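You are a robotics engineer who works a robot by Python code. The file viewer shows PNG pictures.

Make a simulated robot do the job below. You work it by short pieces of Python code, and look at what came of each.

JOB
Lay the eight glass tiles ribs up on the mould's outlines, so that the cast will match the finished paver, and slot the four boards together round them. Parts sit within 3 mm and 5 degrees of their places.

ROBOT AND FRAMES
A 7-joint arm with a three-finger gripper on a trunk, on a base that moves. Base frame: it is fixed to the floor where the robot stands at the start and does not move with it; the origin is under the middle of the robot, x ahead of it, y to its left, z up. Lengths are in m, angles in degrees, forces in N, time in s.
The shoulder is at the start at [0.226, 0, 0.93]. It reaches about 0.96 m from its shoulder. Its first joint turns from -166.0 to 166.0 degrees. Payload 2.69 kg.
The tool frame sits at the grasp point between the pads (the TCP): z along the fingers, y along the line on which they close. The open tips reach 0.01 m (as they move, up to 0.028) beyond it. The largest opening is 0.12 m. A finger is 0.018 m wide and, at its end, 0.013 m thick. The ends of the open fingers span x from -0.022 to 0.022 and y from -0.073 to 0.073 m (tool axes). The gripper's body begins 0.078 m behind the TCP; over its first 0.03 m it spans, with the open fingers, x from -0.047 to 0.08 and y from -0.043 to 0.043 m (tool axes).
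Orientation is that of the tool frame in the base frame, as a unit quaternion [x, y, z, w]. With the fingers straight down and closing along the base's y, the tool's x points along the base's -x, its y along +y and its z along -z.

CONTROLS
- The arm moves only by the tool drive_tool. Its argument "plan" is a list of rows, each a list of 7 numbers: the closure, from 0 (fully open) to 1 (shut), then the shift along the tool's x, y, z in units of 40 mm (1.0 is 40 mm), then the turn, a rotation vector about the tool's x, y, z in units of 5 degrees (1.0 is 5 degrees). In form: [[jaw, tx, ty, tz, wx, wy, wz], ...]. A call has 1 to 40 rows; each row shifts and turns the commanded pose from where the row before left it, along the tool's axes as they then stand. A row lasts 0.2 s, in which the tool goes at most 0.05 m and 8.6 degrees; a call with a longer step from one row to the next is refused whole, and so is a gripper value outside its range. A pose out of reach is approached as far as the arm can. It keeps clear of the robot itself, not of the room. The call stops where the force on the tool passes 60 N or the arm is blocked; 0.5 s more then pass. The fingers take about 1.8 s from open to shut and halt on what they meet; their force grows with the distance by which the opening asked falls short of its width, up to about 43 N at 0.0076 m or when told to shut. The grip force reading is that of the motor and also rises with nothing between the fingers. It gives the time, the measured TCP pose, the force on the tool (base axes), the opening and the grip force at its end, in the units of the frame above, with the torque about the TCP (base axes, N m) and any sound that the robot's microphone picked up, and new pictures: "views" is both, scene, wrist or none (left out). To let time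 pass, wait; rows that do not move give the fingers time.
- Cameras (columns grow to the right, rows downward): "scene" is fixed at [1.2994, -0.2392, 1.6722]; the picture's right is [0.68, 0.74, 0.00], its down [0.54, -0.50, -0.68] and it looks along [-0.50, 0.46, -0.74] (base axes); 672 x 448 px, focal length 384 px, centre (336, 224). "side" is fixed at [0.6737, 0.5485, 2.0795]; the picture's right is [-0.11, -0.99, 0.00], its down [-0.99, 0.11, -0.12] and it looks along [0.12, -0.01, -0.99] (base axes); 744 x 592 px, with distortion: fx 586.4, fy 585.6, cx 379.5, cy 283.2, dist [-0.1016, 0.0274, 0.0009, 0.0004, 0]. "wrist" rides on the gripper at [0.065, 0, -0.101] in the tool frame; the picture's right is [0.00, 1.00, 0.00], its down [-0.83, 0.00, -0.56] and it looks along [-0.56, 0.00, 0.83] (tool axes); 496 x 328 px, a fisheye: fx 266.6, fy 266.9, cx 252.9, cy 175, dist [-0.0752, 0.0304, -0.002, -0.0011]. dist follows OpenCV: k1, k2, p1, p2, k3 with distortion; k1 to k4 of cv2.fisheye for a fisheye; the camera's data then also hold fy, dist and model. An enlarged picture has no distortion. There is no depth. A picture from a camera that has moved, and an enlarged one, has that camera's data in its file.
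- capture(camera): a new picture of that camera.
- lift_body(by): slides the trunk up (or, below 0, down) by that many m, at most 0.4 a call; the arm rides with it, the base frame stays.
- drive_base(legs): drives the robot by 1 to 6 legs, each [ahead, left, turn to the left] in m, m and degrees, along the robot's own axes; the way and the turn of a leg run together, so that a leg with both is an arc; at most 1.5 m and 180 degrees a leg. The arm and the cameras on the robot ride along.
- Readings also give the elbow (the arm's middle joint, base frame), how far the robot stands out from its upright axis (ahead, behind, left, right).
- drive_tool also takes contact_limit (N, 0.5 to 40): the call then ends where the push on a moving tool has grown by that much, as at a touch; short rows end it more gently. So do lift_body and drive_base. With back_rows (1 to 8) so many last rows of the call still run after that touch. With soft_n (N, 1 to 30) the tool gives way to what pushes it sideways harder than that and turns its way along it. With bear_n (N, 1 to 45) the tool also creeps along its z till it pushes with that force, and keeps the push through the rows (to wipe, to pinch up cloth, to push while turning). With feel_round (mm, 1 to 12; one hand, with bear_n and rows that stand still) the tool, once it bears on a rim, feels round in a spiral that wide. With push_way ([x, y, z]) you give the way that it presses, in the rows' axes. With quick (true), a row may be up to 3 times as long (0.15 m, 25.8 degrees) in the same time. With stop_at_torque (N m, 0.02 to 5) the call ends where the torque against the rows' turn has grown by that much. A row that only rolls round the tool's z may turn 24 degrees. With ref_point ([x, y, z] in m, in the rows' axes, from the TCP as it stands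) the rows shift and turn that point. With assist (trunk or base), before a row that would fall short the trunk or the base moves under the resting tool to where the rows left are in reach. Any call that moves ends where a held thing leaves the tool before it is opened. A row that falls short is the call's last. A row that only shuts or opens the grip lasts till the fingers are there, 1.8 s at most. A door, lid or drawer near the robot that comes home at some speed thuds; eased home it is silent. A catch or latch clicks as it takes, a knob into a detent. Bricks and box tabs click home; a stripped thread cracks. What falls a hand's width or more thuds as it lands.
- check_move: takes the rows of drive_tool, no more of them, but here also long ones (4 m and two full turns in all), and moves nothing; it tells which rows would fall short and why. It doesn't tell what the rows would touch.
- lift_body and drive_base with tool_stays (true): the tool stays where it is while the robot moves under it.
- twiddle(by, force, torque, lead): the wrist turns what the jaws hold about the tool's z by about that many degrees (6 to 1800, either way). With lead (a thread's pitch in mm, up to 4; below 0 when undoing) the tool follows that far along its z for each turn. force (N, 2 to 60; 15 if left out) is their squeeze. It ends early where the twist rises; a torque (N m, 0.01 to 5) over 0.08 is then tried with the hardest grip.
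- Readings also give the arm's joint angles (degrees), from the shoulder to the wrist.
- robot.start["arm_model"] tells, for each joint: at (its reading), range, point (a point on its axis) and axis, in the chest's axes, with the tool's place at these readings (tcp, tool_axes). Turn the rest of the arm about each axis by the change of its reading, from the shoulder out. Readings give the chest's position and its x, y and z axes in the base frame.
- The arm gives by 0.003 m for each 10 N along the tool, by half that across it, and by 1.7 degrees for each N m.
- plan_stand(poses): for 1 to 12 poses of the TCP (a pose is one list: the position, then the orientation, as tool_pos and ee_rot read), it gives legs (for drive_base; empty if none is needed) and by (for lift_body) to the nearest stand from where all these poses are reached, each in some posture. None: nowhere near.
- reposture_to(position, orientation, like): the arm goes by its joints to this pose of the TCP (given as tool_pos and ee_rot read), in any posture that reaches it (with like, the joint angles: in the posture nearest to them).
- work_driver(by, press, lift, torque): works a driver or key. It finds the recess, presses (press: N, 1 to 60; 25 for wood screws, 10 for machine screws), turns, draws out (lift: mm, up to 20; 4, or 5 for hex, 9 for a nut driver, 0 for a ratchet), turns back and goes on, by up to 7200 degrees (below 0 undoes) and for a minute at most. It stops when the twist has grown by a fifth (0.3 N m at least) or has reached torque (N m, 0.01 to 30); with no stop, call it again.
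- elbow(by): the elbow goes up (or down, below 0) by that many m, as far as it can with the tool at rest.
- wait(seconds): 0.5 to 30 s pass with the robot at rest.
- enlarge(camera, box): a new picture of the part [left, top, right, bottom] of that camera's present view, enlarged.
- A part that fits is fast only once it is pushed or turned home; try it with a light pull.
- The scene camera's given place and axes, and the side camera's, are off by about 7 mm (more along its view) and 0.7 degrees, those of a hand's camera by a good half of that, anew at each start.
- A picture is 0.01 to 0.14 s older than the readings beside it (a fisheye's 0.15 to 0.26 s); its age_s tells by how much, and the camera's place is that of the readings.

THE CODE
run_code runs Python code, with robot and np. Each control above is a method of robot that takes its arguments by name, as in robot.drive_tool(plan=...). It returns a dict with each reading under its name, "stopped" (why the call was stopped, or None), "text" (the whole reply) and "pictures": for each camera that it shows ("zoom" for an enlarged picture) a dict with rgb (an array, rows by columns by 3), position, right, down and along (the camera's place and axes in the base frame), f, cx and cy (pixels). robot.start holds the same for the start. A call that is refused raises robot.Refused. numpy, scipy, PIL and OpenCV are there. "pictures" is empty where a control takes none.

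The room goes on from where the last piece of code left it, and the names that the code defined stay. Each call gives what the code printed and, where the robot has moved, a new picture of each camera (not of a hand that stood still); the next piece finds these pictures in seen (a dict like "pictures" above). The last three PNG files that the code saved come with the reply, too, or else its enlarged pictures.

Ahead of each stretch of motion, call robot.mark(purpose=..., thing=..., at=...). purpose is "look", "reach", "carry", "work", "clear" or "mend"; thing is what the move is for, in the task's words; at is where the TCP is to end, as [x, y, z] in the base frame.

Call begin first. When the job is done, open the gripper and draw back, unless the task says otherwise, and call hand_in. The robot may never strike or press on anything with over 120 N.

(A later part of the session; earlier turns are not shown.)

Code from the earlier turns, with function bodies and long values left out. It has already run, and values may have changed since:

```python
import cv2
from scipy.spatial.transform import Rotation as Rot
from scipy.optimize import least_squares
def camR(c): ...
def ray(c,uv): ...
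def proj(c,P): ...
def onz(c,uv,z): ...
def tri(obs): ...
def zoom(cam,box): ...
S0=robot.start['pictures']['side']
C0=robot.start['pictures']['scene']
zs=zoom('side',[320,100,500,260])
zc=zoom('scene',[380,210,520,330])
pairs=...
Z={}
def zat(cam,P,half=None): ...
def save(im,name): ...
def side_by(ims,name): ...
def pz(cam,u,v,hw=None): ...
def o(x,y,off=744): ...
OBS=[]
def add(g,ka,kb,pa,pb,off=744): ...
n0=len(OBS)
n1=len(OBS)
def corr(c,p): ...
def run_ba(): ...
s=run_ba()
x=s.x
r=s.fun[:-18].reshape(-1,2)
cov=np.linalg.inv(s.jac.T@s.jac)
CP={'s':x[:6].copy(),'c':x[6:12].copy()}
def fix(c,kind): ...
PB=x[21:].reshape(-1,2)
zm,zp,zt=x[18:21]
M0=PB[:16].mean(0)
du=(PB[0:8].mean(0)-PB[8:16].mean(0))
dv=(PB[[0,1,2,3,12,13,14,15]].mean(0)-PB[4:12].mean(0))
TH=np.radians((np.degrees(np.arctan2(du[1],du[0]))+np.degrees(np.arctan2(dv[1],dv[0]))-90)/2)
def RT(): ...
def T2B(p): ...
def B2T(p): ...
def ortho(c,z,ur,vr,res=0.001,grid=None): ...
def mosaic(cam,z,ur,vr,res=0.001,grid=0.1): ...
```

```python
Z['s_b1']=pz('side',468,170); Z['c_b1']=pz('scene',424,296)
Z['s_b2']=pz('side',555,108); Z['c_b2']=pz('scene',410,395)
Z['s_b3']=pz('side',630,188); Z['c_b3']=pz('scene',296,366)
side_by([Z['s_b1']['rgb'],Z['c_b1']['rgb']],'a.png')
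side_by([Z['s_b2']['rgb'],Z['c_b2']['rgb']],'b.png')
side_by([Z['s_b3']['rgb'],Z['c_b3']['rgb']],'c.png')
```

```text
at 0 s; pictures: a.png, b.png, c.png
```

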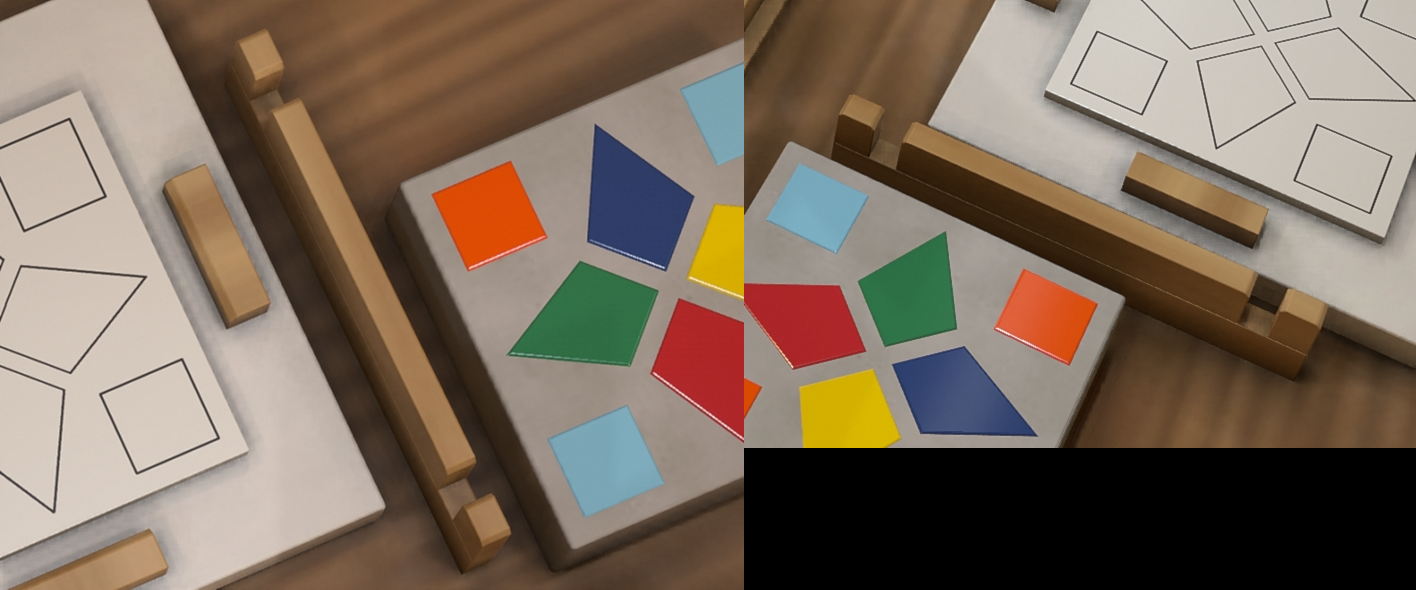

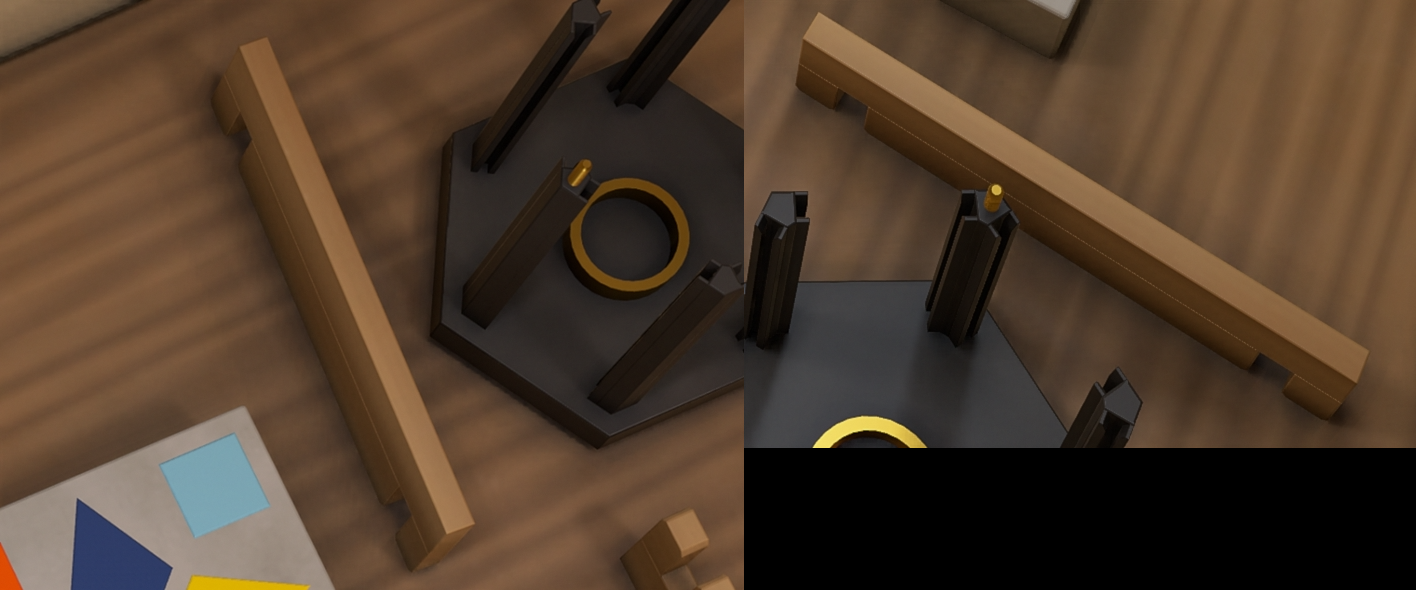

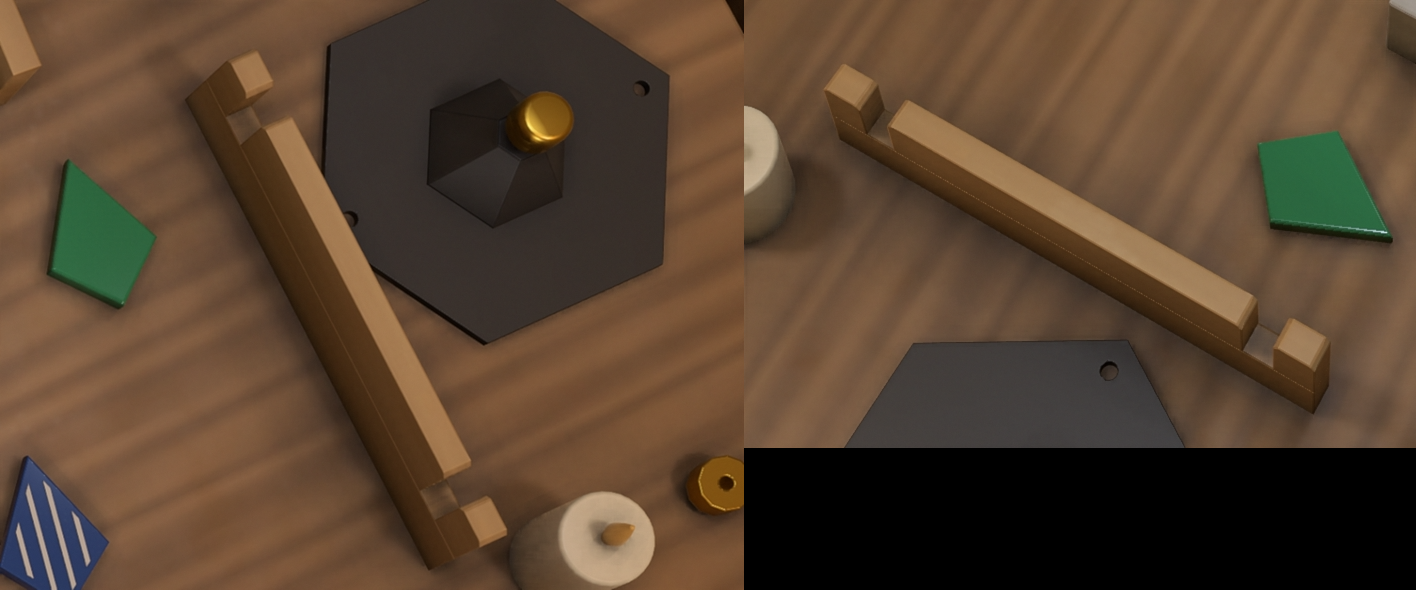

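```python
Z['s_b4']=pz('side',170,378); Z['c_b4']=pz('scene',470,130)
Z['s_card']=zoom('side',[140,215,400,445]); Z['c_card']=zoom('scene',[350,65,560,225])
side_by([Z['s_b4']['rgb'],Z['c_b4']['rgb']],'a.png')
side_by([Z['s_card']['rgb'],Z['c_card']['rgb']],'b.png')
Z['s_rob']=zoom('side',[480,380,744,592]); Z['c_rob']=zoom('scene',[0,0,340,340])
side_by([Z['s_rob']['rgb'],Z['c_rob']['rgb']],'c.png')
```

```text
at 0 s; pictures: a.png, b.png, c.png
```

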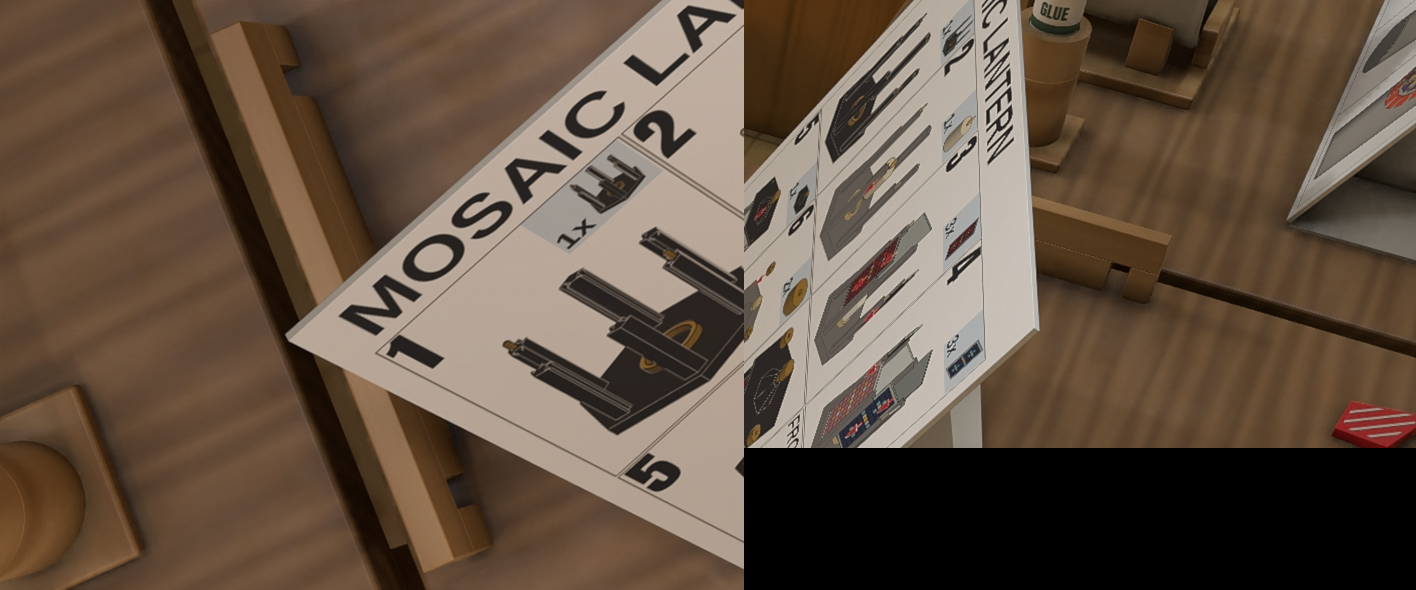

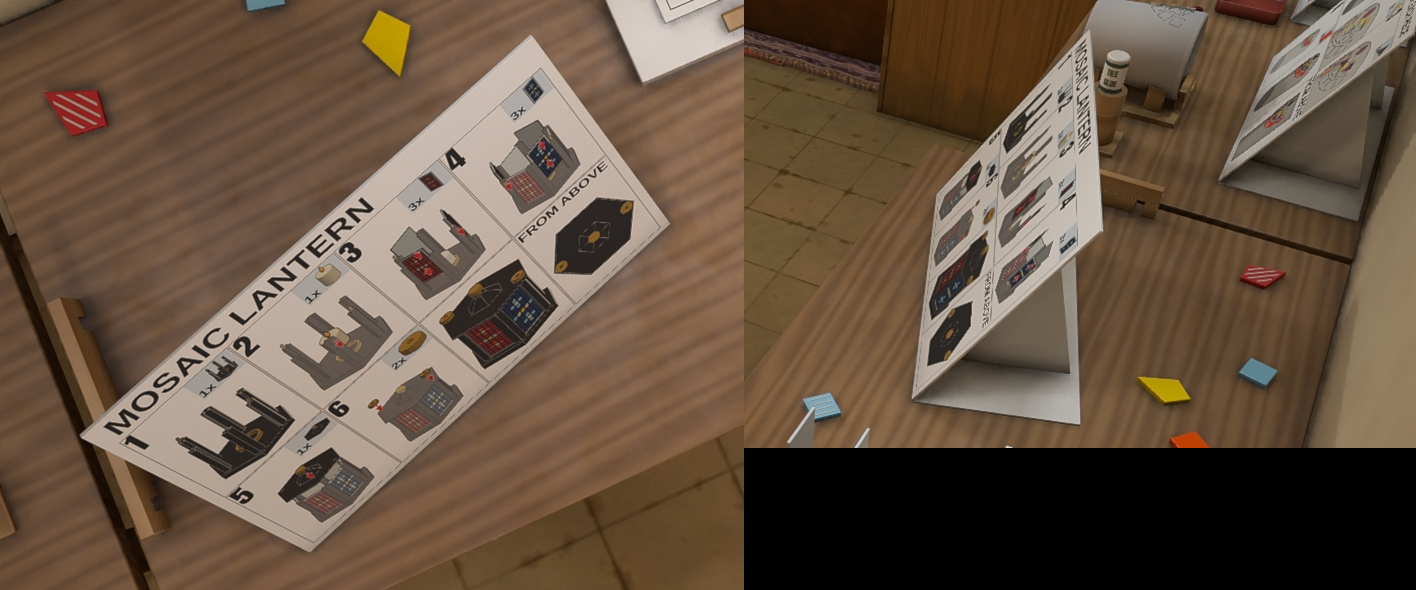

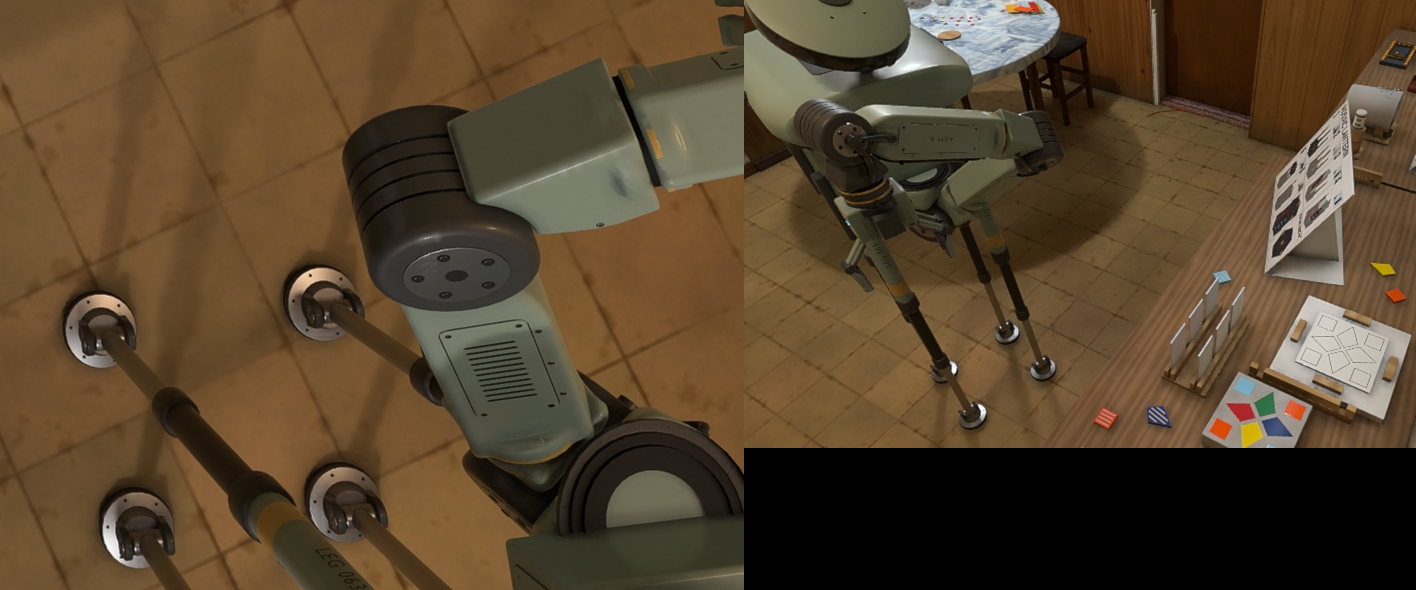

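```python
def F(k): return fix(Z[k],k[0])
def t2(ka,a,kb,b,name=''):
    P,e=tri([(F(ka),a),(F(kb),o(*b))]); print(name,np.round(B2T(P)*1000,1),np.round(e[0]*1000,1)); return B2T(P)
def pl(k,uv,z): return np.round(B2T(onz(F(k),uv,z))*1000,1)
t2('s_card',(530,36),'c_card',(1102,232),'card top right')
t2('s_card',(80,436),'c_card',(1089,30),'card top left')
t2('s_card',(671,226),'c_card',(912,400),'card bot right')
t2('s_card',(311,552),'c_card',(937,193),'card bot left')
print('b3')
t2('s_b3',(257,51),'c_b3',(1329,338),'top far-right');t2('s_b3',(506,535),'c_b3',(825,86),'top near right')
t2('s_b3',(230,62),'c_b3',(1293,319),'top far-left');t2('s_b3',(479,546),'c_b3',(843,64),'top near left')
print(pl('s_b3',[(186,99),(430,570)],0.778), pl('c_b3',[o(1313,413),o(840,137)],0.778))
print('b2')
t2('s_b2',(240,46),'c_b2',(1368,352),'top far-left');t2('s_b2',(268,37),'c_b2',(1356,381),'top far-right')
t2('s_b2',(446,536),'c_b2',(819,12),'top near-left');t2('s_b2',(474,525),'c_b2',(802,39),'top near-right')
print(pl('s_b2',[(211,97),(414,572)],0.778), pl('c_b2',[o(1331,420),o(796,85)],0.778))
print('b1')
t2('s_b1',(239,39),'c_b1',(1328,305),'top far-left');t2('s_b1',(267,29),'c_b1',(1315,330),'top far-right')
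t2('s_b1',(482,545),'c_b1',(851,95),'top near-left');t2('s_b1',(510,534),'c_b1',(838,115),'top near-right')
print('posts')
t2('s_b2',(586,164),'c_b2',(996,190),'pin')
print('b4', pl('s_b4',[(211,33),(241,22),(426,572),(455,559)],0.822), pl('s_b4',[(287,29),(493,545)],0.778))
t2('s_b4',(241,22),'c_b4',(1170,241),'b4 top far right')
print('rack')
t2('s_lb',(572,202),'c_lb',(1051,138),'pane near row left')
t2('s_lb',(496,41),'c_lb',(1168,183),'pane far row left')
print('stop'); t2('s_mould',(404,533),'c_mould',(890,67),'') ; t2('s_mould',(538,470),'c_mould',(844,150),'')
t2('s_mould',(594,100),'c_mould',(1087,378),'');t2('s_mould',(659,241),'c_mould',(958,320),'')
print(pl('s_mould',[(94,185),(468,26),(638,390),(259,553)],zm))
zs2=fix(zs,'s');zc2=fix(zc,'c')
for k,(a,b) in pairs.items(): print(k,B2T(tri([(zs2,a),(zc2,b)])[0])*1000)
```

```text
card top right [ -98.   196.1 1040.5] 0.0
card top left [-233.7  593.4 1042.1] 0.6
card bot right [-242.8  146.3  780.7] 1.2
card bot left [-376.1  542.3  787. ] 0.4
b3
top far-right [-121.1 -459.   835. ] 2.5
top near right [-336.1 -467.1  822.7] 0.0
top far-left [-128.1 -454.2  828.9] 6.6
top near left [-335.9 -456.1  821.7] 0.2
[[-119.8 -454.7  778. ]
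 [-336.1 -456.5  778. ]] [[-120.  -466.3  778. ]
 [-336.4 -467.7  778. ]]
b2
top far-left [ 124.4 -387.1  823.4] 0.3
top far-right [ 123.2 -398.5  824.4] 0.0
top near-left [ -91.7 -373.   822.3] 0.3
top near-right [ -92.4 -385.2  822.2] 0.0
[[ 126.4 -387.9  778. ]
 [ -91.4 -374.9  778. ]] [[ 125.3 -397.2  778. ]
 [ -92.  -384.7  778. ]]
b1
top far-left [  65.4 -136.9  823.3] 0.1
top far-right [  64.8 -149.1  820.9] 0.8
top near-left [-150.2 -138.2  821.9] 0.0
top near-right [-150.7 -149.9  820.8] 0.2
posts
pin [  -4.7 -437.8  920.2] 0.1
b4 [[ -92.5  660.8  822. ]
 [ -93.2  649.   822. ]
 [-309.   658.6  822. ]
 [-308.9  647.2  822. ]] [[ -94.   649.1  778. ]
 [-308.6  647.4  778. ]]
b4 top far right [-93.1 647.6 827.3] 1.2
rack
pane near row left [-288.6  -26.6  896. ] 0.1
pane far row left [-228.1  -26.2  896.8] 0.2
stop
 [-101.5   25.7  816.4] 6.1
 [-100.9  -30.6  814.3] 7.7
 [  27.7 -104.6  821.9] 1.6
 [ -31.  -103.9  821.6] 2.3
[[ 77.7  78.1 803.3]
 [ 77.8 -77.7 803.3]
 [-78.3 -77.6 803.3]
 [-78.2  78.5 803.3]]
out_a [117.5755 117.6446 795.8727]
out_b [ 117.1577 -118.131   798.3135]
out_d [-118.0144  117.9786  796.3662]
in_a [ 77.9717  77.5454 802.707 ]
in_b [ 77.9002 -77.6045 802.8355]
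in_c [-77.8049 -77.7332 802.2477]
in_d [-77.8985  77.6062 803.2486]
at 0 s; pictures: none, as the robot has not moved
```

```python
a=zoom('scene',[40,70,170,240]); Z['c_hand']=a
b=zoom('side',[620,370,744,470]); Z['s_hand']=b
side_by([a['rgb'],b['rgb']],'a.png')
Z['w_fl']=zoom('wrist',[50,130,190,300]); Z['w_fr']=zoom('wrist',[335,115,470,300]); Z['w_edge']=zoom('wrist',[160,90,380,240])
side_by([Z['w_fl']['rgb'],Z['w_fr']['rgb'],Z['w_edge']['rgb']],'b.png')
Z['c_corner']=pz('scene',190,405); Z['s_corner']=pz('side',200,460)
side_by([Z['s_corner']['rgb'],Z['c_corner']['rgb']],'c.png')
Ss=fix(S0,'s'); Cs=fix(C0,'c')
print('feet',onz(Ss,[(515,505),(599,494),(527,577),(605,567)],0.02))
```

```text
feet [[ 0.1221  0.148   0.02  ]
 [ 0.1187 -0.1492  0.02  ]
 [-0.1256  0.1382  0.02  ]
 [-0.1313 -0.1361  0.02  ]]
at 0 s; pictures: a.png, b.png, c.png
```

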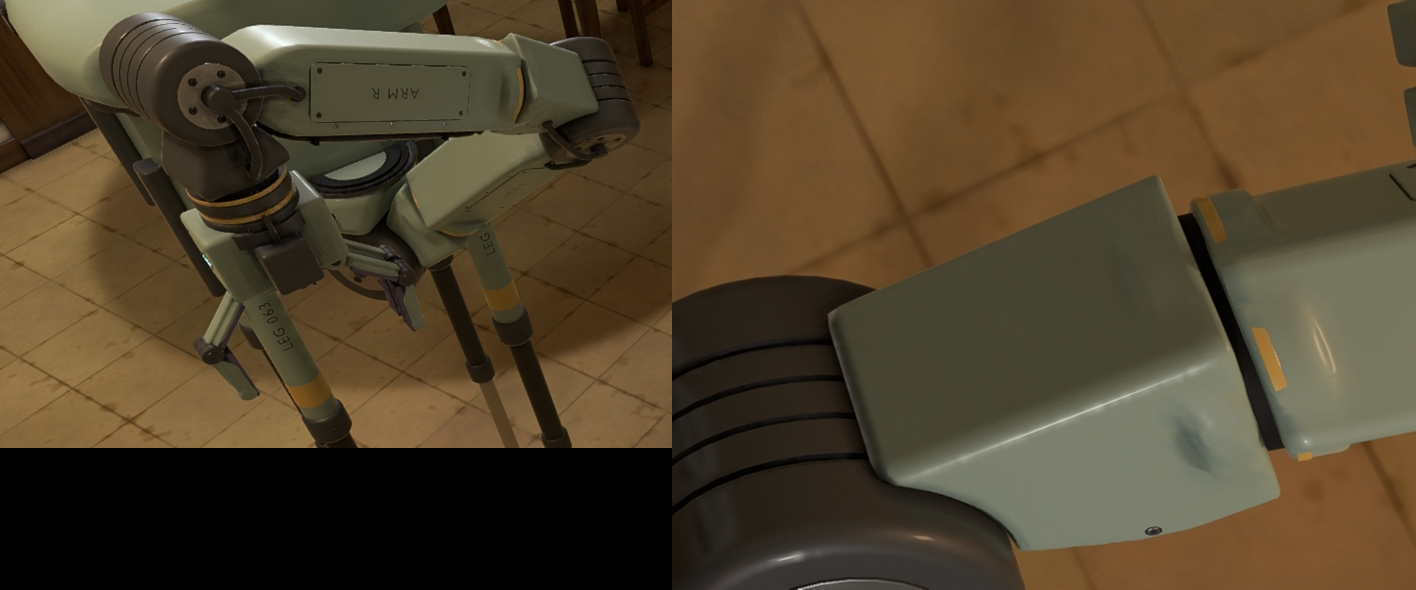

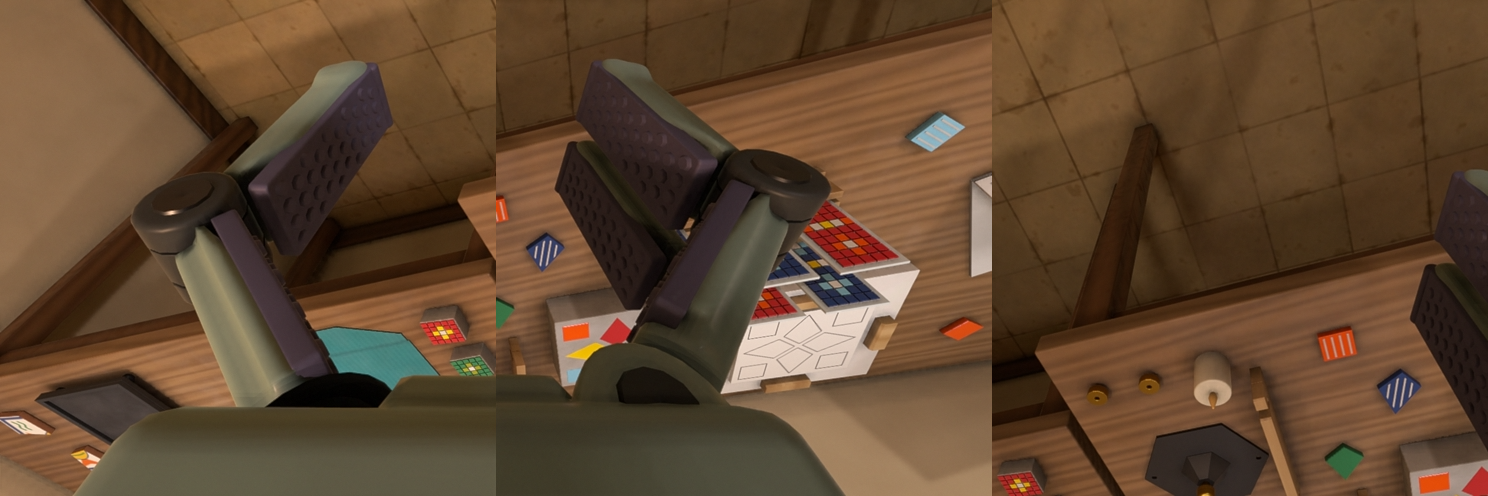

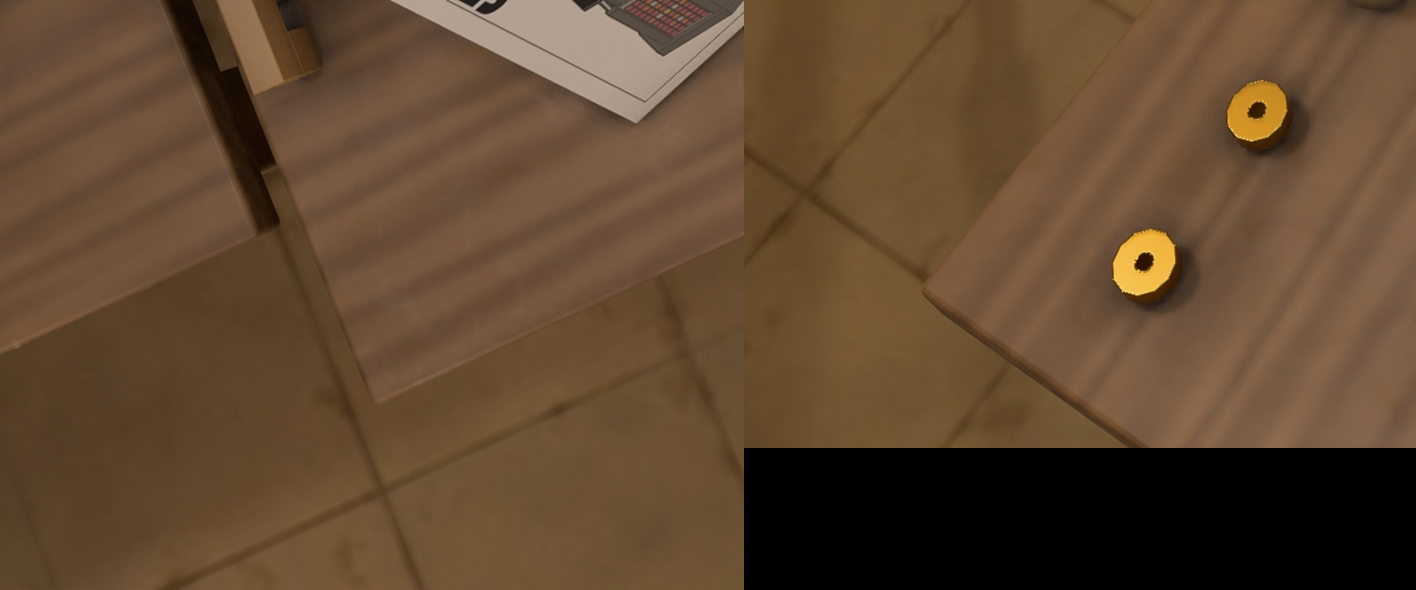

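```python
AM=robot.start['arm_model']
AQ=np.array(AM['at']); AP=np.array(AM['point']); AA=np.array(AM['axis']); AA/=np.linalg.norm(AA,axis=1)[:,None]; RNG=np.array(AM['range'])
def fk(q):
    R=np.eye(3);t=np.zeros(3); pts=[];axs=[]
    for i in range(7):
        p=R@AP[i]+t; a=R@AA[i]; pts.append(p); axs.append(a)
        Ri=Rot.from_rotvec(a*np.radians(q[i]-AQ[i])).as_matrix()
        R=Ri@R; t=Ri@(t-p)+p
    return R@np.array(AM['tcp'])+t, R@np.array(AM['tool_axes']).T, np.array(pts), np.array(axs)
p,R,pts,axs=fk(np.zeros(7)); print(p,R,pts,axs,sep='\n')
a=Z['c_rob']['rgb'].copy(); b=Z['s_rob']['rgb'].copy()
for im,k in ((a,'c_rob'),(b,'s_rob')):
    for fx,fy in ((.122,.146),(.122,-.146),(-.128,.14),(-.128,-.14)):
        for z in np.arange(0,1.01,.1):
            u,v=proj(F(k),[fx,fy,z])[0]; cv2.circle(im,(int(u),int(v)),2,(0,255,0) if abs(z-.8)>.01 else (255,0,0),-1)
    for z,col in ((0.778,(255,255,0)),(1.15,(0,255,255))):
        for t in np.radians(np.arange(0,360,5)):
            u,v=proj(F(k),[.306*np.cos(t),.306*np.sin(t),z])[0]; cv2.circle(im,(int(u),int(v)),1,col,-1)
side_by([b,a],'a.png')
c=zoom('scene',[0,0,260,330]); save(c['rgb'],'b.png')
```

```text
[ 0.0999  0.     -0.9553]
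[[-1.      0.0002 -0.0001]
 [ 0.0002  1.     -0.    ]
 [ 0.0001 -0.     -1.    ]]
[[ 0.1     0.      0.1   ]
 [ 0.1     0.      0.    ]
 [ 0.1    -0.     -0.108 ]
 [ 0.1353 -0.     -0.36  ]
 [ 0.1    -0.     -0.4751]
 [ 0.1    -0.     -0.7199]
 [ 0.0999 -0.     -0.7899]]
[[ 0.      0.     -1.    ]
 [-0.     -1.      0.    ]
 [-0.     -0.     -1.    ]
 [-0.     -1.     -0.    ]
 [-0.     -0.0001 -1.    ]
 [-0.0001 -1.      0.0001]
 [-0.0001 -0.     -1.    ]]
at 0 s; pictures: a.png, b.png
```

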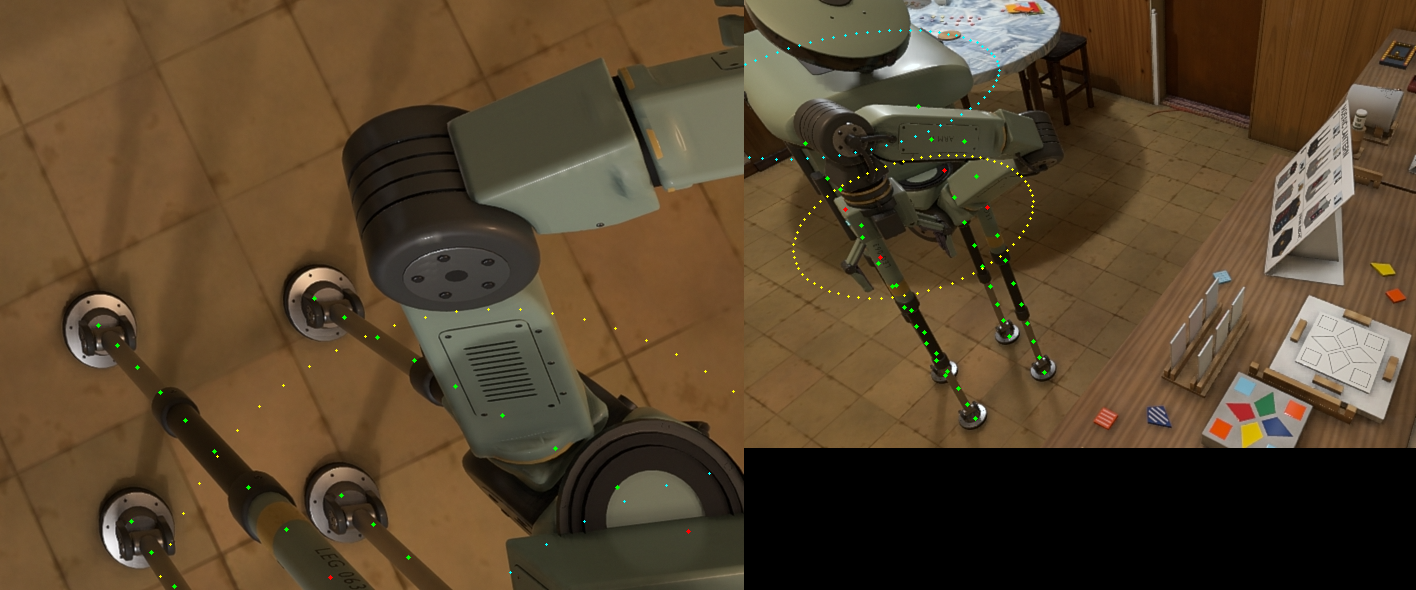

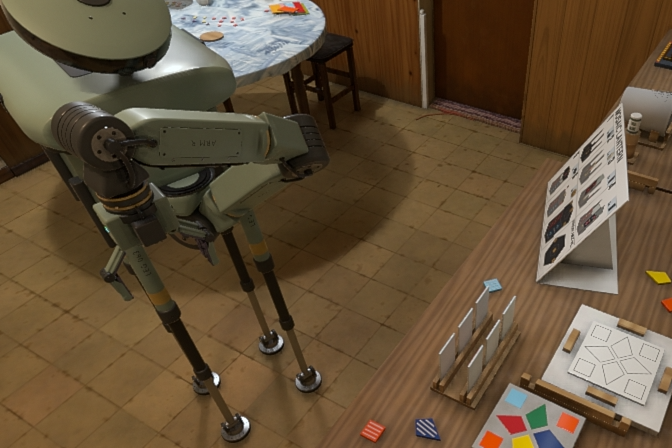

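```python
def Rz(a): a=np.radians(a); c,s=np.cos(a),np.sin(a); return np.array([[c,-s,0],[s,c,0],[0,0,1.]])
def Ry(a): a=np.radians(a); c,s=np.cos(a),np.sin(a); return np.array([[c,0,s],[0,1,0],[-s,0,c]])
def Rx(a): a=np.radians(a); c,s=np.cos(a),np.sin(a); return np.array([[1,0,0],[0,c,-s],[0,s,c]])
E0=np.array([0.0353,0,-0.36]); WE=np.array([-0.0353,0,-0.36]); LW=0.2354; D0=np.diag([-1.,1,-1])
_q4=np.linspace(11.2,170,800); _d=np.array([np.linalg.norm(E0+Ry(-a)@WE) for a in _q4])
def wrap(a): return (np.array(a)+180)%360-180
def ik_all(p,R,S,hd=0,q3s=np.arange(-147,147.1,3)):
    # p,R,S in one frame; hd = robot heading in that frame
    H=Rz(-hd); w=H@(np.array(p)-LW*R[:,2]-S); Rr=H@R
    d=np.linalg.norm(w)
    if d>_d[0]: return []
    q4=np.interp(d,_d[::-1],_q4[::-1]); out=[]
    for q3 in q3s:
        a=Rz(-q3)@(E0+Ry(-q4)@WE)
        rho=np.hypot(a[0],a[2])
        if abs(w[2])>rho: continue
        for sg in (1,-1):
            bx=sg*np.sqrt(rho**2-w[2]**2)
            q2=wrap(np.degrees(np.arctan2(w[2],bx)-np.arctan2(a[2],a[0])))
            q1=wrap(-np.degrees(np.arctan2(w[1],w[0])-np.arctan2(a[1],bx)))
            R3=Rz(-q1)@Ry(-q2)@Rz(-q3); R4=R3@Ry(-q4)
            e=Rot.from_matrix(R4.T@Rr@D0).as_euler('ZYZ',degrees=True)
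            for q5,q6,q7 in ((-e[0],-e[1],-e[2]),(wrap(-e[0]+180),e[1],wrap(-e[2]+180))):
                q=np.array([q1,q2,q3,q4,q5,q6,q7],float)
                m=np.minimum(q-RNG[:,0],RNG[:,1]-q).min()
                if m>=0: out.append((q,m,H.T@(R3@E0)+S))
    return out
def Rdown(yaw): return Rz(yaw)@D0   # yaw 0: tool x=-u (camera toward robot), y=+v
CARD=np.array([[-.098,.196,1.041],[-.234,.593,1.042],[-.376,.542,.78],[-.243,.146,.78]])
_a,_b=np.meshgrid(np.linspace(0,1,45),np.linspace(0,1,30))
CARDP=(CARD[0]+_a.ravel()[:,None]*(CARD[1]-CARD[0])+_b.ravel()[:,None]*(CARD[3]-CARD[0]))
def segd(a,b,P):
    t=np.clip((P-a)@(b-a)/((b-a)@(b-a)),0,1); return np.linalg.norm(P-a-t[:,None]*(b-a),axis=1).min()
def armclear(S,E,W,p=None):
    c=[segd(S,E,CARDP),segd(E,W,CARDP)]
    if p is not None: c.append(segd(W,W+(p-W)*0.65,CARDP))
    return np.array(c)
def show(p,R,S,hd=0,step=4):
    sol=ik_all(p,R,S,hd)
    W=np.array(p)-LW*R[:,2]
    for q,m,E in sol[::step]: print('  ',np.round(q),round(m),np.round(E,2),np.round(armclear(S,E,W,np.array(p)),3))
S=np.array([-.53,.25,1.03])
for n,p in (('yellow',[.013,.31,.805]),('lb',[.1,.396,.805]),('red',[.063,.587,.805]),('mould',[0,0,.83])):
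    print(n); show(p,Rdown(0),S,0,7)
```

```text
yellow
   [  30.  123. -126.   93.  128.  -59.   41.] 1 [-0.24  0.12  1.21] [0.236 0.068 0.142]
   [  34.  117. -117.   93.  -61.   65. -134.] 7 [-0.24  0.09  1.18] [0.224 0.058 0.142]
   [  38.  107. -105.   93.  107.  -75.   50.] 17 [-0.24  0.06  1.13] [0.21  0.036 0.142]
   [  40.   98.  -96.   93.  -82.   84. -128.] 26 [-0.23  0.05  1.08] [0.195 0.015 0.142]
   [ 40.  85. -84.  93.  86. -96.  53.] 19 [-0.23  0.05  1.  ] [0.165 0.009 0.142]
   [  38.   76.  -75.   93. -103.  105. -129.] 10 [-0.23  0.06  0.95] [0.135 0.012 0.142]
   [ -48.   68.   66.   93.  -68. -113.  -36.] 2 [-0.28  0.48  0.91] [0.004 0.004 0.142]
   [-51.  76.  75.  93. 103. 105. 141.] 10 [-0.28  0.5   0.95] [0.02  0.003 0.142]
   [-53.  88.  87.  93. -89. -93. -40.] 22 [-0.28  0.52  1.02] [0.053 0.004 0.142]
   [-53.  98.  96.  93.  82.  84. 140.] 26 [-0.28  0.51  1.08] [0.081 0.022 0.142]
   [ -50.  110.  108.   93. -110.  -72.  -37.] 14 [-0.28  0.49  1.14] [0.127 0.057 0.142]
   [-47. 117. 117.  93.  61.  65. 147.] 7 [-0.28  0.47  1.18] [0.162 0.073 0.142]
lb
   [   4.  119. -147.   64.  148.  -63.   30.] 0 [-0.2   0.25  1.18] [0.158 0.096 0.252]
   [   8.  116. -138.   64.  -41.   66. -146.] 8 [-0.2   0.23  1.16] [0.148 0.087 0.252]
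   [  13.  111. -126.   64.  127.  -70.   38.] 13 [-0.19  0.2   1.14] [0.131 0.072 0.252]
   [  15.  107. -117.   64.  -62.   75. -139.] 17 [-0.19  0.19  1.12] [0.116 0.057 0.252]
   [  18.  100. -105.   64.  106.  -81.   44.] 24 [-0.18  0.17  1.09] [0.097 0.033 0.252]
   [  19.   95.  -96.   64.  -83.   87. -135.] 28 [-0.18  0.17  1.06] [0.082 0.012 0.252]
   [ 19.  87. -84.  64.  85. -94.  45.] 21 [-0.18  0.17  1.02] [0.062 0.002 0.252]
   [  18.   82.  -75.   64. -104.  100. -136.] 15 [-0.18  0.17  0.99] [0.046 0.004 0.252]
   [  15.   75.  -63.   64.   64. -107.   42.] 8 [-0.18  0.19  0.95] [0.027 0.002 0.252]
   [  13.   71.  -54.   64. -125.  111. -141.] 4 [-0.19  0.2   0.93] [0.014 0.003 0.252]
   [ -35.   67.   45.   64.  -46. -115.   -9.] 0 [-0.24  0.43  0.91] [0.003 0.018 0.252]
   [-39.  71.  54.  64. 125. 111. 167.] 4 [-0.24  0.44  0.93] [0.002 0.01  0.252]
   [ -42.   77.   66.   64.  -67. -105.  -16.] 10 [-0.25  0.46  0.96] [0.007 0.003 0.252]
   [-44.  82.  75.  64. 104. 100. 162.] 10 [-0.25  0.47  0.99] [0.018 0.004 0.252]
   [-45.  89.  87.  64. -88. -92. -19.] 23 [-0.25  0.48  1.03] [0.038 0.004 0.252]
   [-45.  95.  96.  64.  83.  87. 161.] 11 [-0.25  0.48  1.06] [0.054 0.012 0.252]
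   [ -44.  102.  108.   64. -109.  -80.  -17.] 22 [-0.25  0.47  1.09] [0.076 0.043 0.252]
   [-41. 107. 117.  64.  62.  75. 165.] 7 [-0.25  0.46  1.12] [0.097 0.062 0.252]
   [ -38.  113.  129.   64. -130.  -69.  -11.] 11 [-0.24  0.44  1.15] [0.122 0.081 0.252]
   [ -33.  117.  141.   64. -142.  -65.   -6.] 6 [-0.24  0.41  1.17] [0.142 0.095 0.252]
red
   [ -16.  112. -147.   50.  147.  -69.   43.] 0 [-0.2   0.36  1.14] [0.108 0.08  0.279]
   [ -13.  110. -138.   50.  -41.   72. -134.] 9 [-0.2   0.35  1.13] [0.098 0.073 0.279]
   [ -10.  106. -126.   50.  127.  -75.   49.] 18 [-0.19  0.34  1.11] [0.08  0.059 0.279]
   [  -7.  103. -117.   50.  -62.   79. -128.] 21 [-0.18  0.33  1.09] [0.065 0.046 0.279]
   [  -5.   98. -105.   50.  106.  -84.   54.] 26 [-0.18  0.32  1.07] [0.046 0.025 0.279]
   [  -5.   94.  -96.   50.  -83.   88. -126.] 27 [-0.17  0.31  1.05] [0.034 0.008 0.279]
   [ -5.  88. -84.  50.  85. -93.  55.] 22 [-0.17  0.31  1.02] [0.02  0.002 0.279]
   [  -5.   84.  -75.   50. -104.   98. -126.] 17 [-0.18  0.32  1.  ] [0.01  0.004 0.279]
   [  -7.   79.  -63.   50.   64. -103.   52.] 12 [-0.18  0.33  0.98] [0.002 0.003 0.279]
   [ -10.   76.  -54.   50. -125.  106. -130.] 9 [-0.19  0.34  0.96] [0.002 0.01  0.279]
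   [ -13.   72.  -42.   50.   43. -110.   46.] 5 [-0.19  0.35  0.94] [0.004 0.016 0.279]
   [ -16.   69.  -33.   50. -147.  112. -137.] 3 [-0.2   0.37  0.93] [0.005 0.019 0.279]
   [ -21.   67.  -21.   50.   21. -114.   38.] 1 [-0.21  0.38  0.92] [0.006 0.021 0.279]
   [ -38.   67.   21.   50.  159.  114. -159.] 1 [-0.25  0.45  0.92] [0.004 0.008 0.279]
   [ -43.   69.   33.   50.  -33. -112.   16.] 3 [-0.26  0.47  0.93] [0.003 0.001 0.279]
   [ -46.   72.   42.   50.  137.  110. -167.] 5 [-0.27  0.49  0.94] [0.011 0.005 0.279]
   [ -50.   76.   54.   50.  -55. -106.    9.] 9 [-0.28  0.5   0.96] [0.022 0.003 0.279]
   [ -53.   81.   69.   50.  -70. -100.    6.] 15 [-0.29  0.52  0.99] [0.039 0.005 0.279]
   [-55.  91.  90.  50. -91. -91.   5.] 24 [-0.29  0.52  1.04] [0.065 0.004 0.279]
   [ -53.  100.  111.   50. -112.  -81.    6.] 24 [-0.29  0.51  1.08] [0.088 0.032 0.279]
   [ -50.  106.  126.   50. -127.  -75.   10.] 18 [-0.28  0.5   1.11] [0.102 0.053 0.279]
   [ -47.  109.  135.   50.   44.   72. -168.] 4 [-0.27  0.49  1.12] [0.11  0.064 0.279]
   [ -43.  112.  147.   50. -147.  -69.   16.] 0 [-0.26  0.47  1.14] [0.119 0.075 0.279]
mould
   [  56.  123. -129.   83.  133.  -63.    4.] 1 [-0.33  0.    1.21] [0.33  0.204 0.219]
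   [  62.  114. -114.   83.  -62.   72. -170.] 2 [-0.35 -0.03  1.16] [0.33  0.209 0.219]
   [  66.  105. -102.   83.  107.  -80.   14.] 19 [-0.35 -0.05  1.12] [0.323 0.211 0.219]
   [  67.   97.  -93.   83.  -82.   88. -164.] 8 [-0.36 -0.06  1.07] [0.313 0.212 0.219]
   [ 66.  87. -81.  83.  86. -98.  16.] 17 [-0.35 -0.06  1.01] [0.292 0.211 0.219]
   [  64.   79.  -72.   83. -103.  106. -165.] 7 [-0.35 -0.06  0.97] [0.271 0.208 0.219]
   [ -11.   72.   63.   83.  -67. -113.  -63.] 2 [-0.18  0.28  0.94] [0.003 0.009 0.219]
   [-14.  79.  72.  83. 103. 106. 115.] 9 [-0.18  0.3   0.97] [0.005 0.001 0.219]
   [-16.  89.  84.  83. -89. -96. -67.] 19 [-0.17  0.31  1.03] [0.024 0.009 0.219]
   [-16.  97.  93.  83.  82.  88. 114.] 27 [-0.18  0.32  1.07] [0.048 0.031 0.219]
   [ -14.  107.  105.   83. -110.  -78.  -64.] 17 [-0.19  0.3   1.13] [0.1   0.065 0.219]
   [-12. 114. 114.  83.  62.  72. 119.] 10 [-0.2   0.29  1.16] [0.138 0.087 0.219]
   [  -7.  121.  126.   83. -130.  -64.  -56.] 3 [-0.21  0.26  1.2 ] [0.181 0.113 0.219]
at 0 s; pictures: none, as the robot has not moved
```

```python
TG={'orange':[.063,.235,.805],'yellow':[.013,.31,.805],'lb':[.1,.396,.805],'red':[.063,.587,.805],'b4':[-.2,.654,.83],'mould':[0.03,0,.83]}
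def best(p,S,fam,q3lim=135,R=None):
    R=Rdown(0) if R is None else R
    sol=[s for s in ik_all(p,R,S,0,np.arange(0,q3lim+.1,5)*fam) if s[0][1]<121]
    if not sol: return None
    W=np.array(p)-LW*R[:,2]
    c=[armclear(S,E,W).min() for q,m,E in sol]; i=int(np.argmax(c))
    mid=[k for k,s in enumerate(sol) if abs(abs(s[0][2])-105)<1]
    return c[i],sol[i][0][2],(c[mid[0]] if mid else np.nan)
for fam in (-1,1):
    print('elbow','right' if fam<0 else 'left')
    for v0 in (-.1,0,.1,.2,.3,.4,.5,.6,.7):
        S=np.array([-.52,v0,1.033]); row=[]
        for n,p in TG.items():
            b=best(p,S,fam); row.append('%s: %s'%(n,'   --------   ' if b is None else '%3d(%4d) %3.0f'%(b[0]*1000,b[1],b[2]*1000)))
        print('%.1f'%v0,' | '.join(row))
```

```text
elbow right
-0.1 orange: 101( -85) 100 | yellow:  45(-135)  38 | lb:    --------    | red:    --------    | b4:    --------    | mould: 235( -65) 235
0.0 orange: 102( -85) 101 | yellow:  64(-135)  47 | lb:    --------    | red:    --------    | b4:    --------    | mould: 235( -65) 235
0.1 orange:  92( -75)  91 | yellow:  66(-125)  45 | lb:  58(-135)  21 | red:    --------    | b4:  47(-135)  37 | mould: 234( -90) 234
0.2 orange:  81(-130)  74 | yellow:  64(-120)  40 | lb:  84(-135)  33 | red:  52(-135)  18 | b4:  53(-115)  50 | mould: 224( -90) 224
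0.3 orange:  71(-130)  50 | yellow:  63(-120)  38 | lb:  95(-135)  39 | red:  98(-135)  40 | b4:  54(-105)  55 | mould: 199( -95) 199
0.4 orange:  70(-135)  29 | yellow:  60(-120)  34 | lb:  98(-135)  40 | red: 119(-135)  52 | b4:  54(-100) nan | mould: 152(-105) 153
0.5 orange:  61(-135)  23 | yellow:  60(-125)  30 | lb:  94(-135)  36 | red: 120(-130)  56 | b4:  49( -95) nan | mould:    --------   
0.6 orange:  44(-135)  15 | yellow:  64(-135)  25 | lb:  83(-135)  30 | red: 120(-130)  55 | b4:  48( -95) nan | mould:    --------   
0.7 orange:    --------    | yellow:  52(-135)  18 | lb:  61(-135)  20 | red: 115(-130)  50 | b4:  49( -95) nan | mould:    --------   
elbow left
-0.1 orange:  43( 135)  16 | yellow:  37( 135)  13 | lb:    --------    | red:    --------    | b4:    --------    | mould: 167( 120) 137
0.0 orange:  63( 135)  26 | yellow:  56( 135)  24 | lb:    --------    | red:    --------    | b4:    --------    | mould: 133( 115) 107
0.1 orange:  74( 130)  37 | yellow:  63( 125)  34 | lb:  55( 135)  19 | red:    --------    | b4:  48( 135)  44 | mould: 124( 120)  83
0.2 orange:  88( 130)  48 | yellow:  73( 120)  46 | lb:  84( 135)  34 | red:  47( 135)  15 | b4:  59( 115)  58 | mould: 115( 125)  67
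0.3 orange:  98( 130)  58 | yellow:  87( 120)  61 | lb: 106( 135)  47 | red:  90( 135)  35 | b4:  67( 105)  68 | mould: 109( 135)  54
0.4 orange: 105( 135)  56 | yellow: 100( 120)  77 | lb: 121( 135)  51 | red: 120( 135)  76 | b4:  72( 100) nan | mould:  78( 135)  39
0.5 orange: 101( 135)  40 | yellow: 110( 125)  62 | lb: 111( 135)  42 | red: 143( 130) 131 | b4:  73(  90) nan | mould:    --------   
0.6 orange:  72( 135)  23 | yellow: 111( 135)  51 | lb:  88( 135)  49 | red: 168( 100) 168 | b4:  73(  75) nan | mould:    --------   
0.7 orange:    --------    | yellow:  89( 135)  50 | lb:  69( 135)  62 | red: 208(  85) 206 | b4:  73(  80) nan | mould:    --------
at 0 s; pictures: none, as the robot has not moved
```

```python
ST=dict(robot.start)
def cur(): return np.array(ST['tool_pos'],float), Rot.from_quat(ST['ee_rot']).as_matrix()
def rows_to(poses,jaw=0,start=None):
    p,R=start or cur(); rows=[]
    for i,(pp,RR) in enumerate(poses):
        j=jaw[i] if np.ndim(jaw) else jaw
        rows.append([float(j),*(R.T@(np.array(pp)-p)/0.04),*(np.degrees(Rot.from_matrix(R.T@RR).as_rotvec())/5)])
        p,R=np.array(pp),RR
    return [[float(v) for v in r] for r in rows]
for d,y in ((0.34,0),(0.28,0),(0.24,0),(0.20,0),(0.1,-0.25),(0.1,-0.3),(0.1,0.3),(0.1,-0.45)):
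    r=robot.check_move(plan=rows_to([([0.6,0,0.9],Rdown(60)),([0.226+d,y,0.72],Rdown(90))]))
    print(d,y,r['text'][:400])
print(r.keys())
for d in (0.24,0.27,0.3,0.35):
    print(d); show([d,0,0.805],Rdown(90),np.array([0,0,1.033]),0,9)
```

```text
0.34 0 every row is in reach
0.28 0 every row is in reach
0.24 0 would fall short: row 2 (row 2: joint 4 at its end (1 is at the shoulder); short by 0.042 m and 5.0 degrees; the last pose is in reach with the trunk moved by -0.15 m; with assist the robot looks for a place from which the rows are in reach)
0.2 0 would fall short: row 2 (row 2: joint 4 at its end (1 is at the shoulder); short by 0.083 m and 10.0 degrees; the last pose is in reach with the trunk moved by -0.2 m; with assist the robot looks for a place from which the rows are in reach)
0.1 -0.25 would fall short: row 2 (row 2: joint 4 at its end (1 is at the shoulder); short by 0.149 m and 11.0 degrees; the last pose is in reach with the trunk moved by -0.05 m; with assist the robot looks for a place from which the rows are in reach)
0.1 -0.3 every row is in reach
0.1 0.3 would fall short: row 2 (row 2: the arm would meet the robot's body; short by 0.137 m and 10.0 degrees; another posture of the arm reaches the last pose; with assist the robot looks for a place from which the rows are in reach)
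0.1 -0.45 every row is in reach
dict_keys(['stopped', 'text', 'every row is in reach', 'pictures'])
0.24
0.27
0.3
   [ 69. 119. -99. 142. 102. -63. -22.] 5 [ 0.15 -0.29  1.2 ] [0.219 0.443 0.444]
   [ 71.  86. -87. 142. -90.  95. 161.] 5 [ 0.15 -0.33  1.01] [0.219 0.444 0.444]
   [ -71.   86.   87.  142.  -90.  -95. -161.] 5 [0.15 0.33 1.01] [0.172 0.28  0.444]
   [-69. 119.  99. 142.  78.  63.  22.] 5 [0.15 0.29 1.2 ] [0.184 0.302 0.444]
0.35
   [  63.  124. -105.  133.  108.  -58.  -29.] 0 [ 0.17 -0.25  1.22] [0.219 0.482 0.489]
   [ 67. 100. -93. 133. -85.  81. 156.] 14 [ 0.17 -0.31  1.09] [0.219 0.486 0.489]
   [  64.   67.  -78.  133.   80. -114.  -25.] 1 [ 0.18 -0.29  0.9 ] [0.219 0.485 0.489]
   [-67.  86.  87. 133.  91.  95.  23.] 14 [0.18 0.32 1.01] [0.182 0.299 0.489]
   [ -64.  118.  102.  133. -104.  -63. -153.] 6 [0.17 0.27 1.2 ] [0.193 0.321 0.489]
at 0 s; pictures: scene, wrist, side
```

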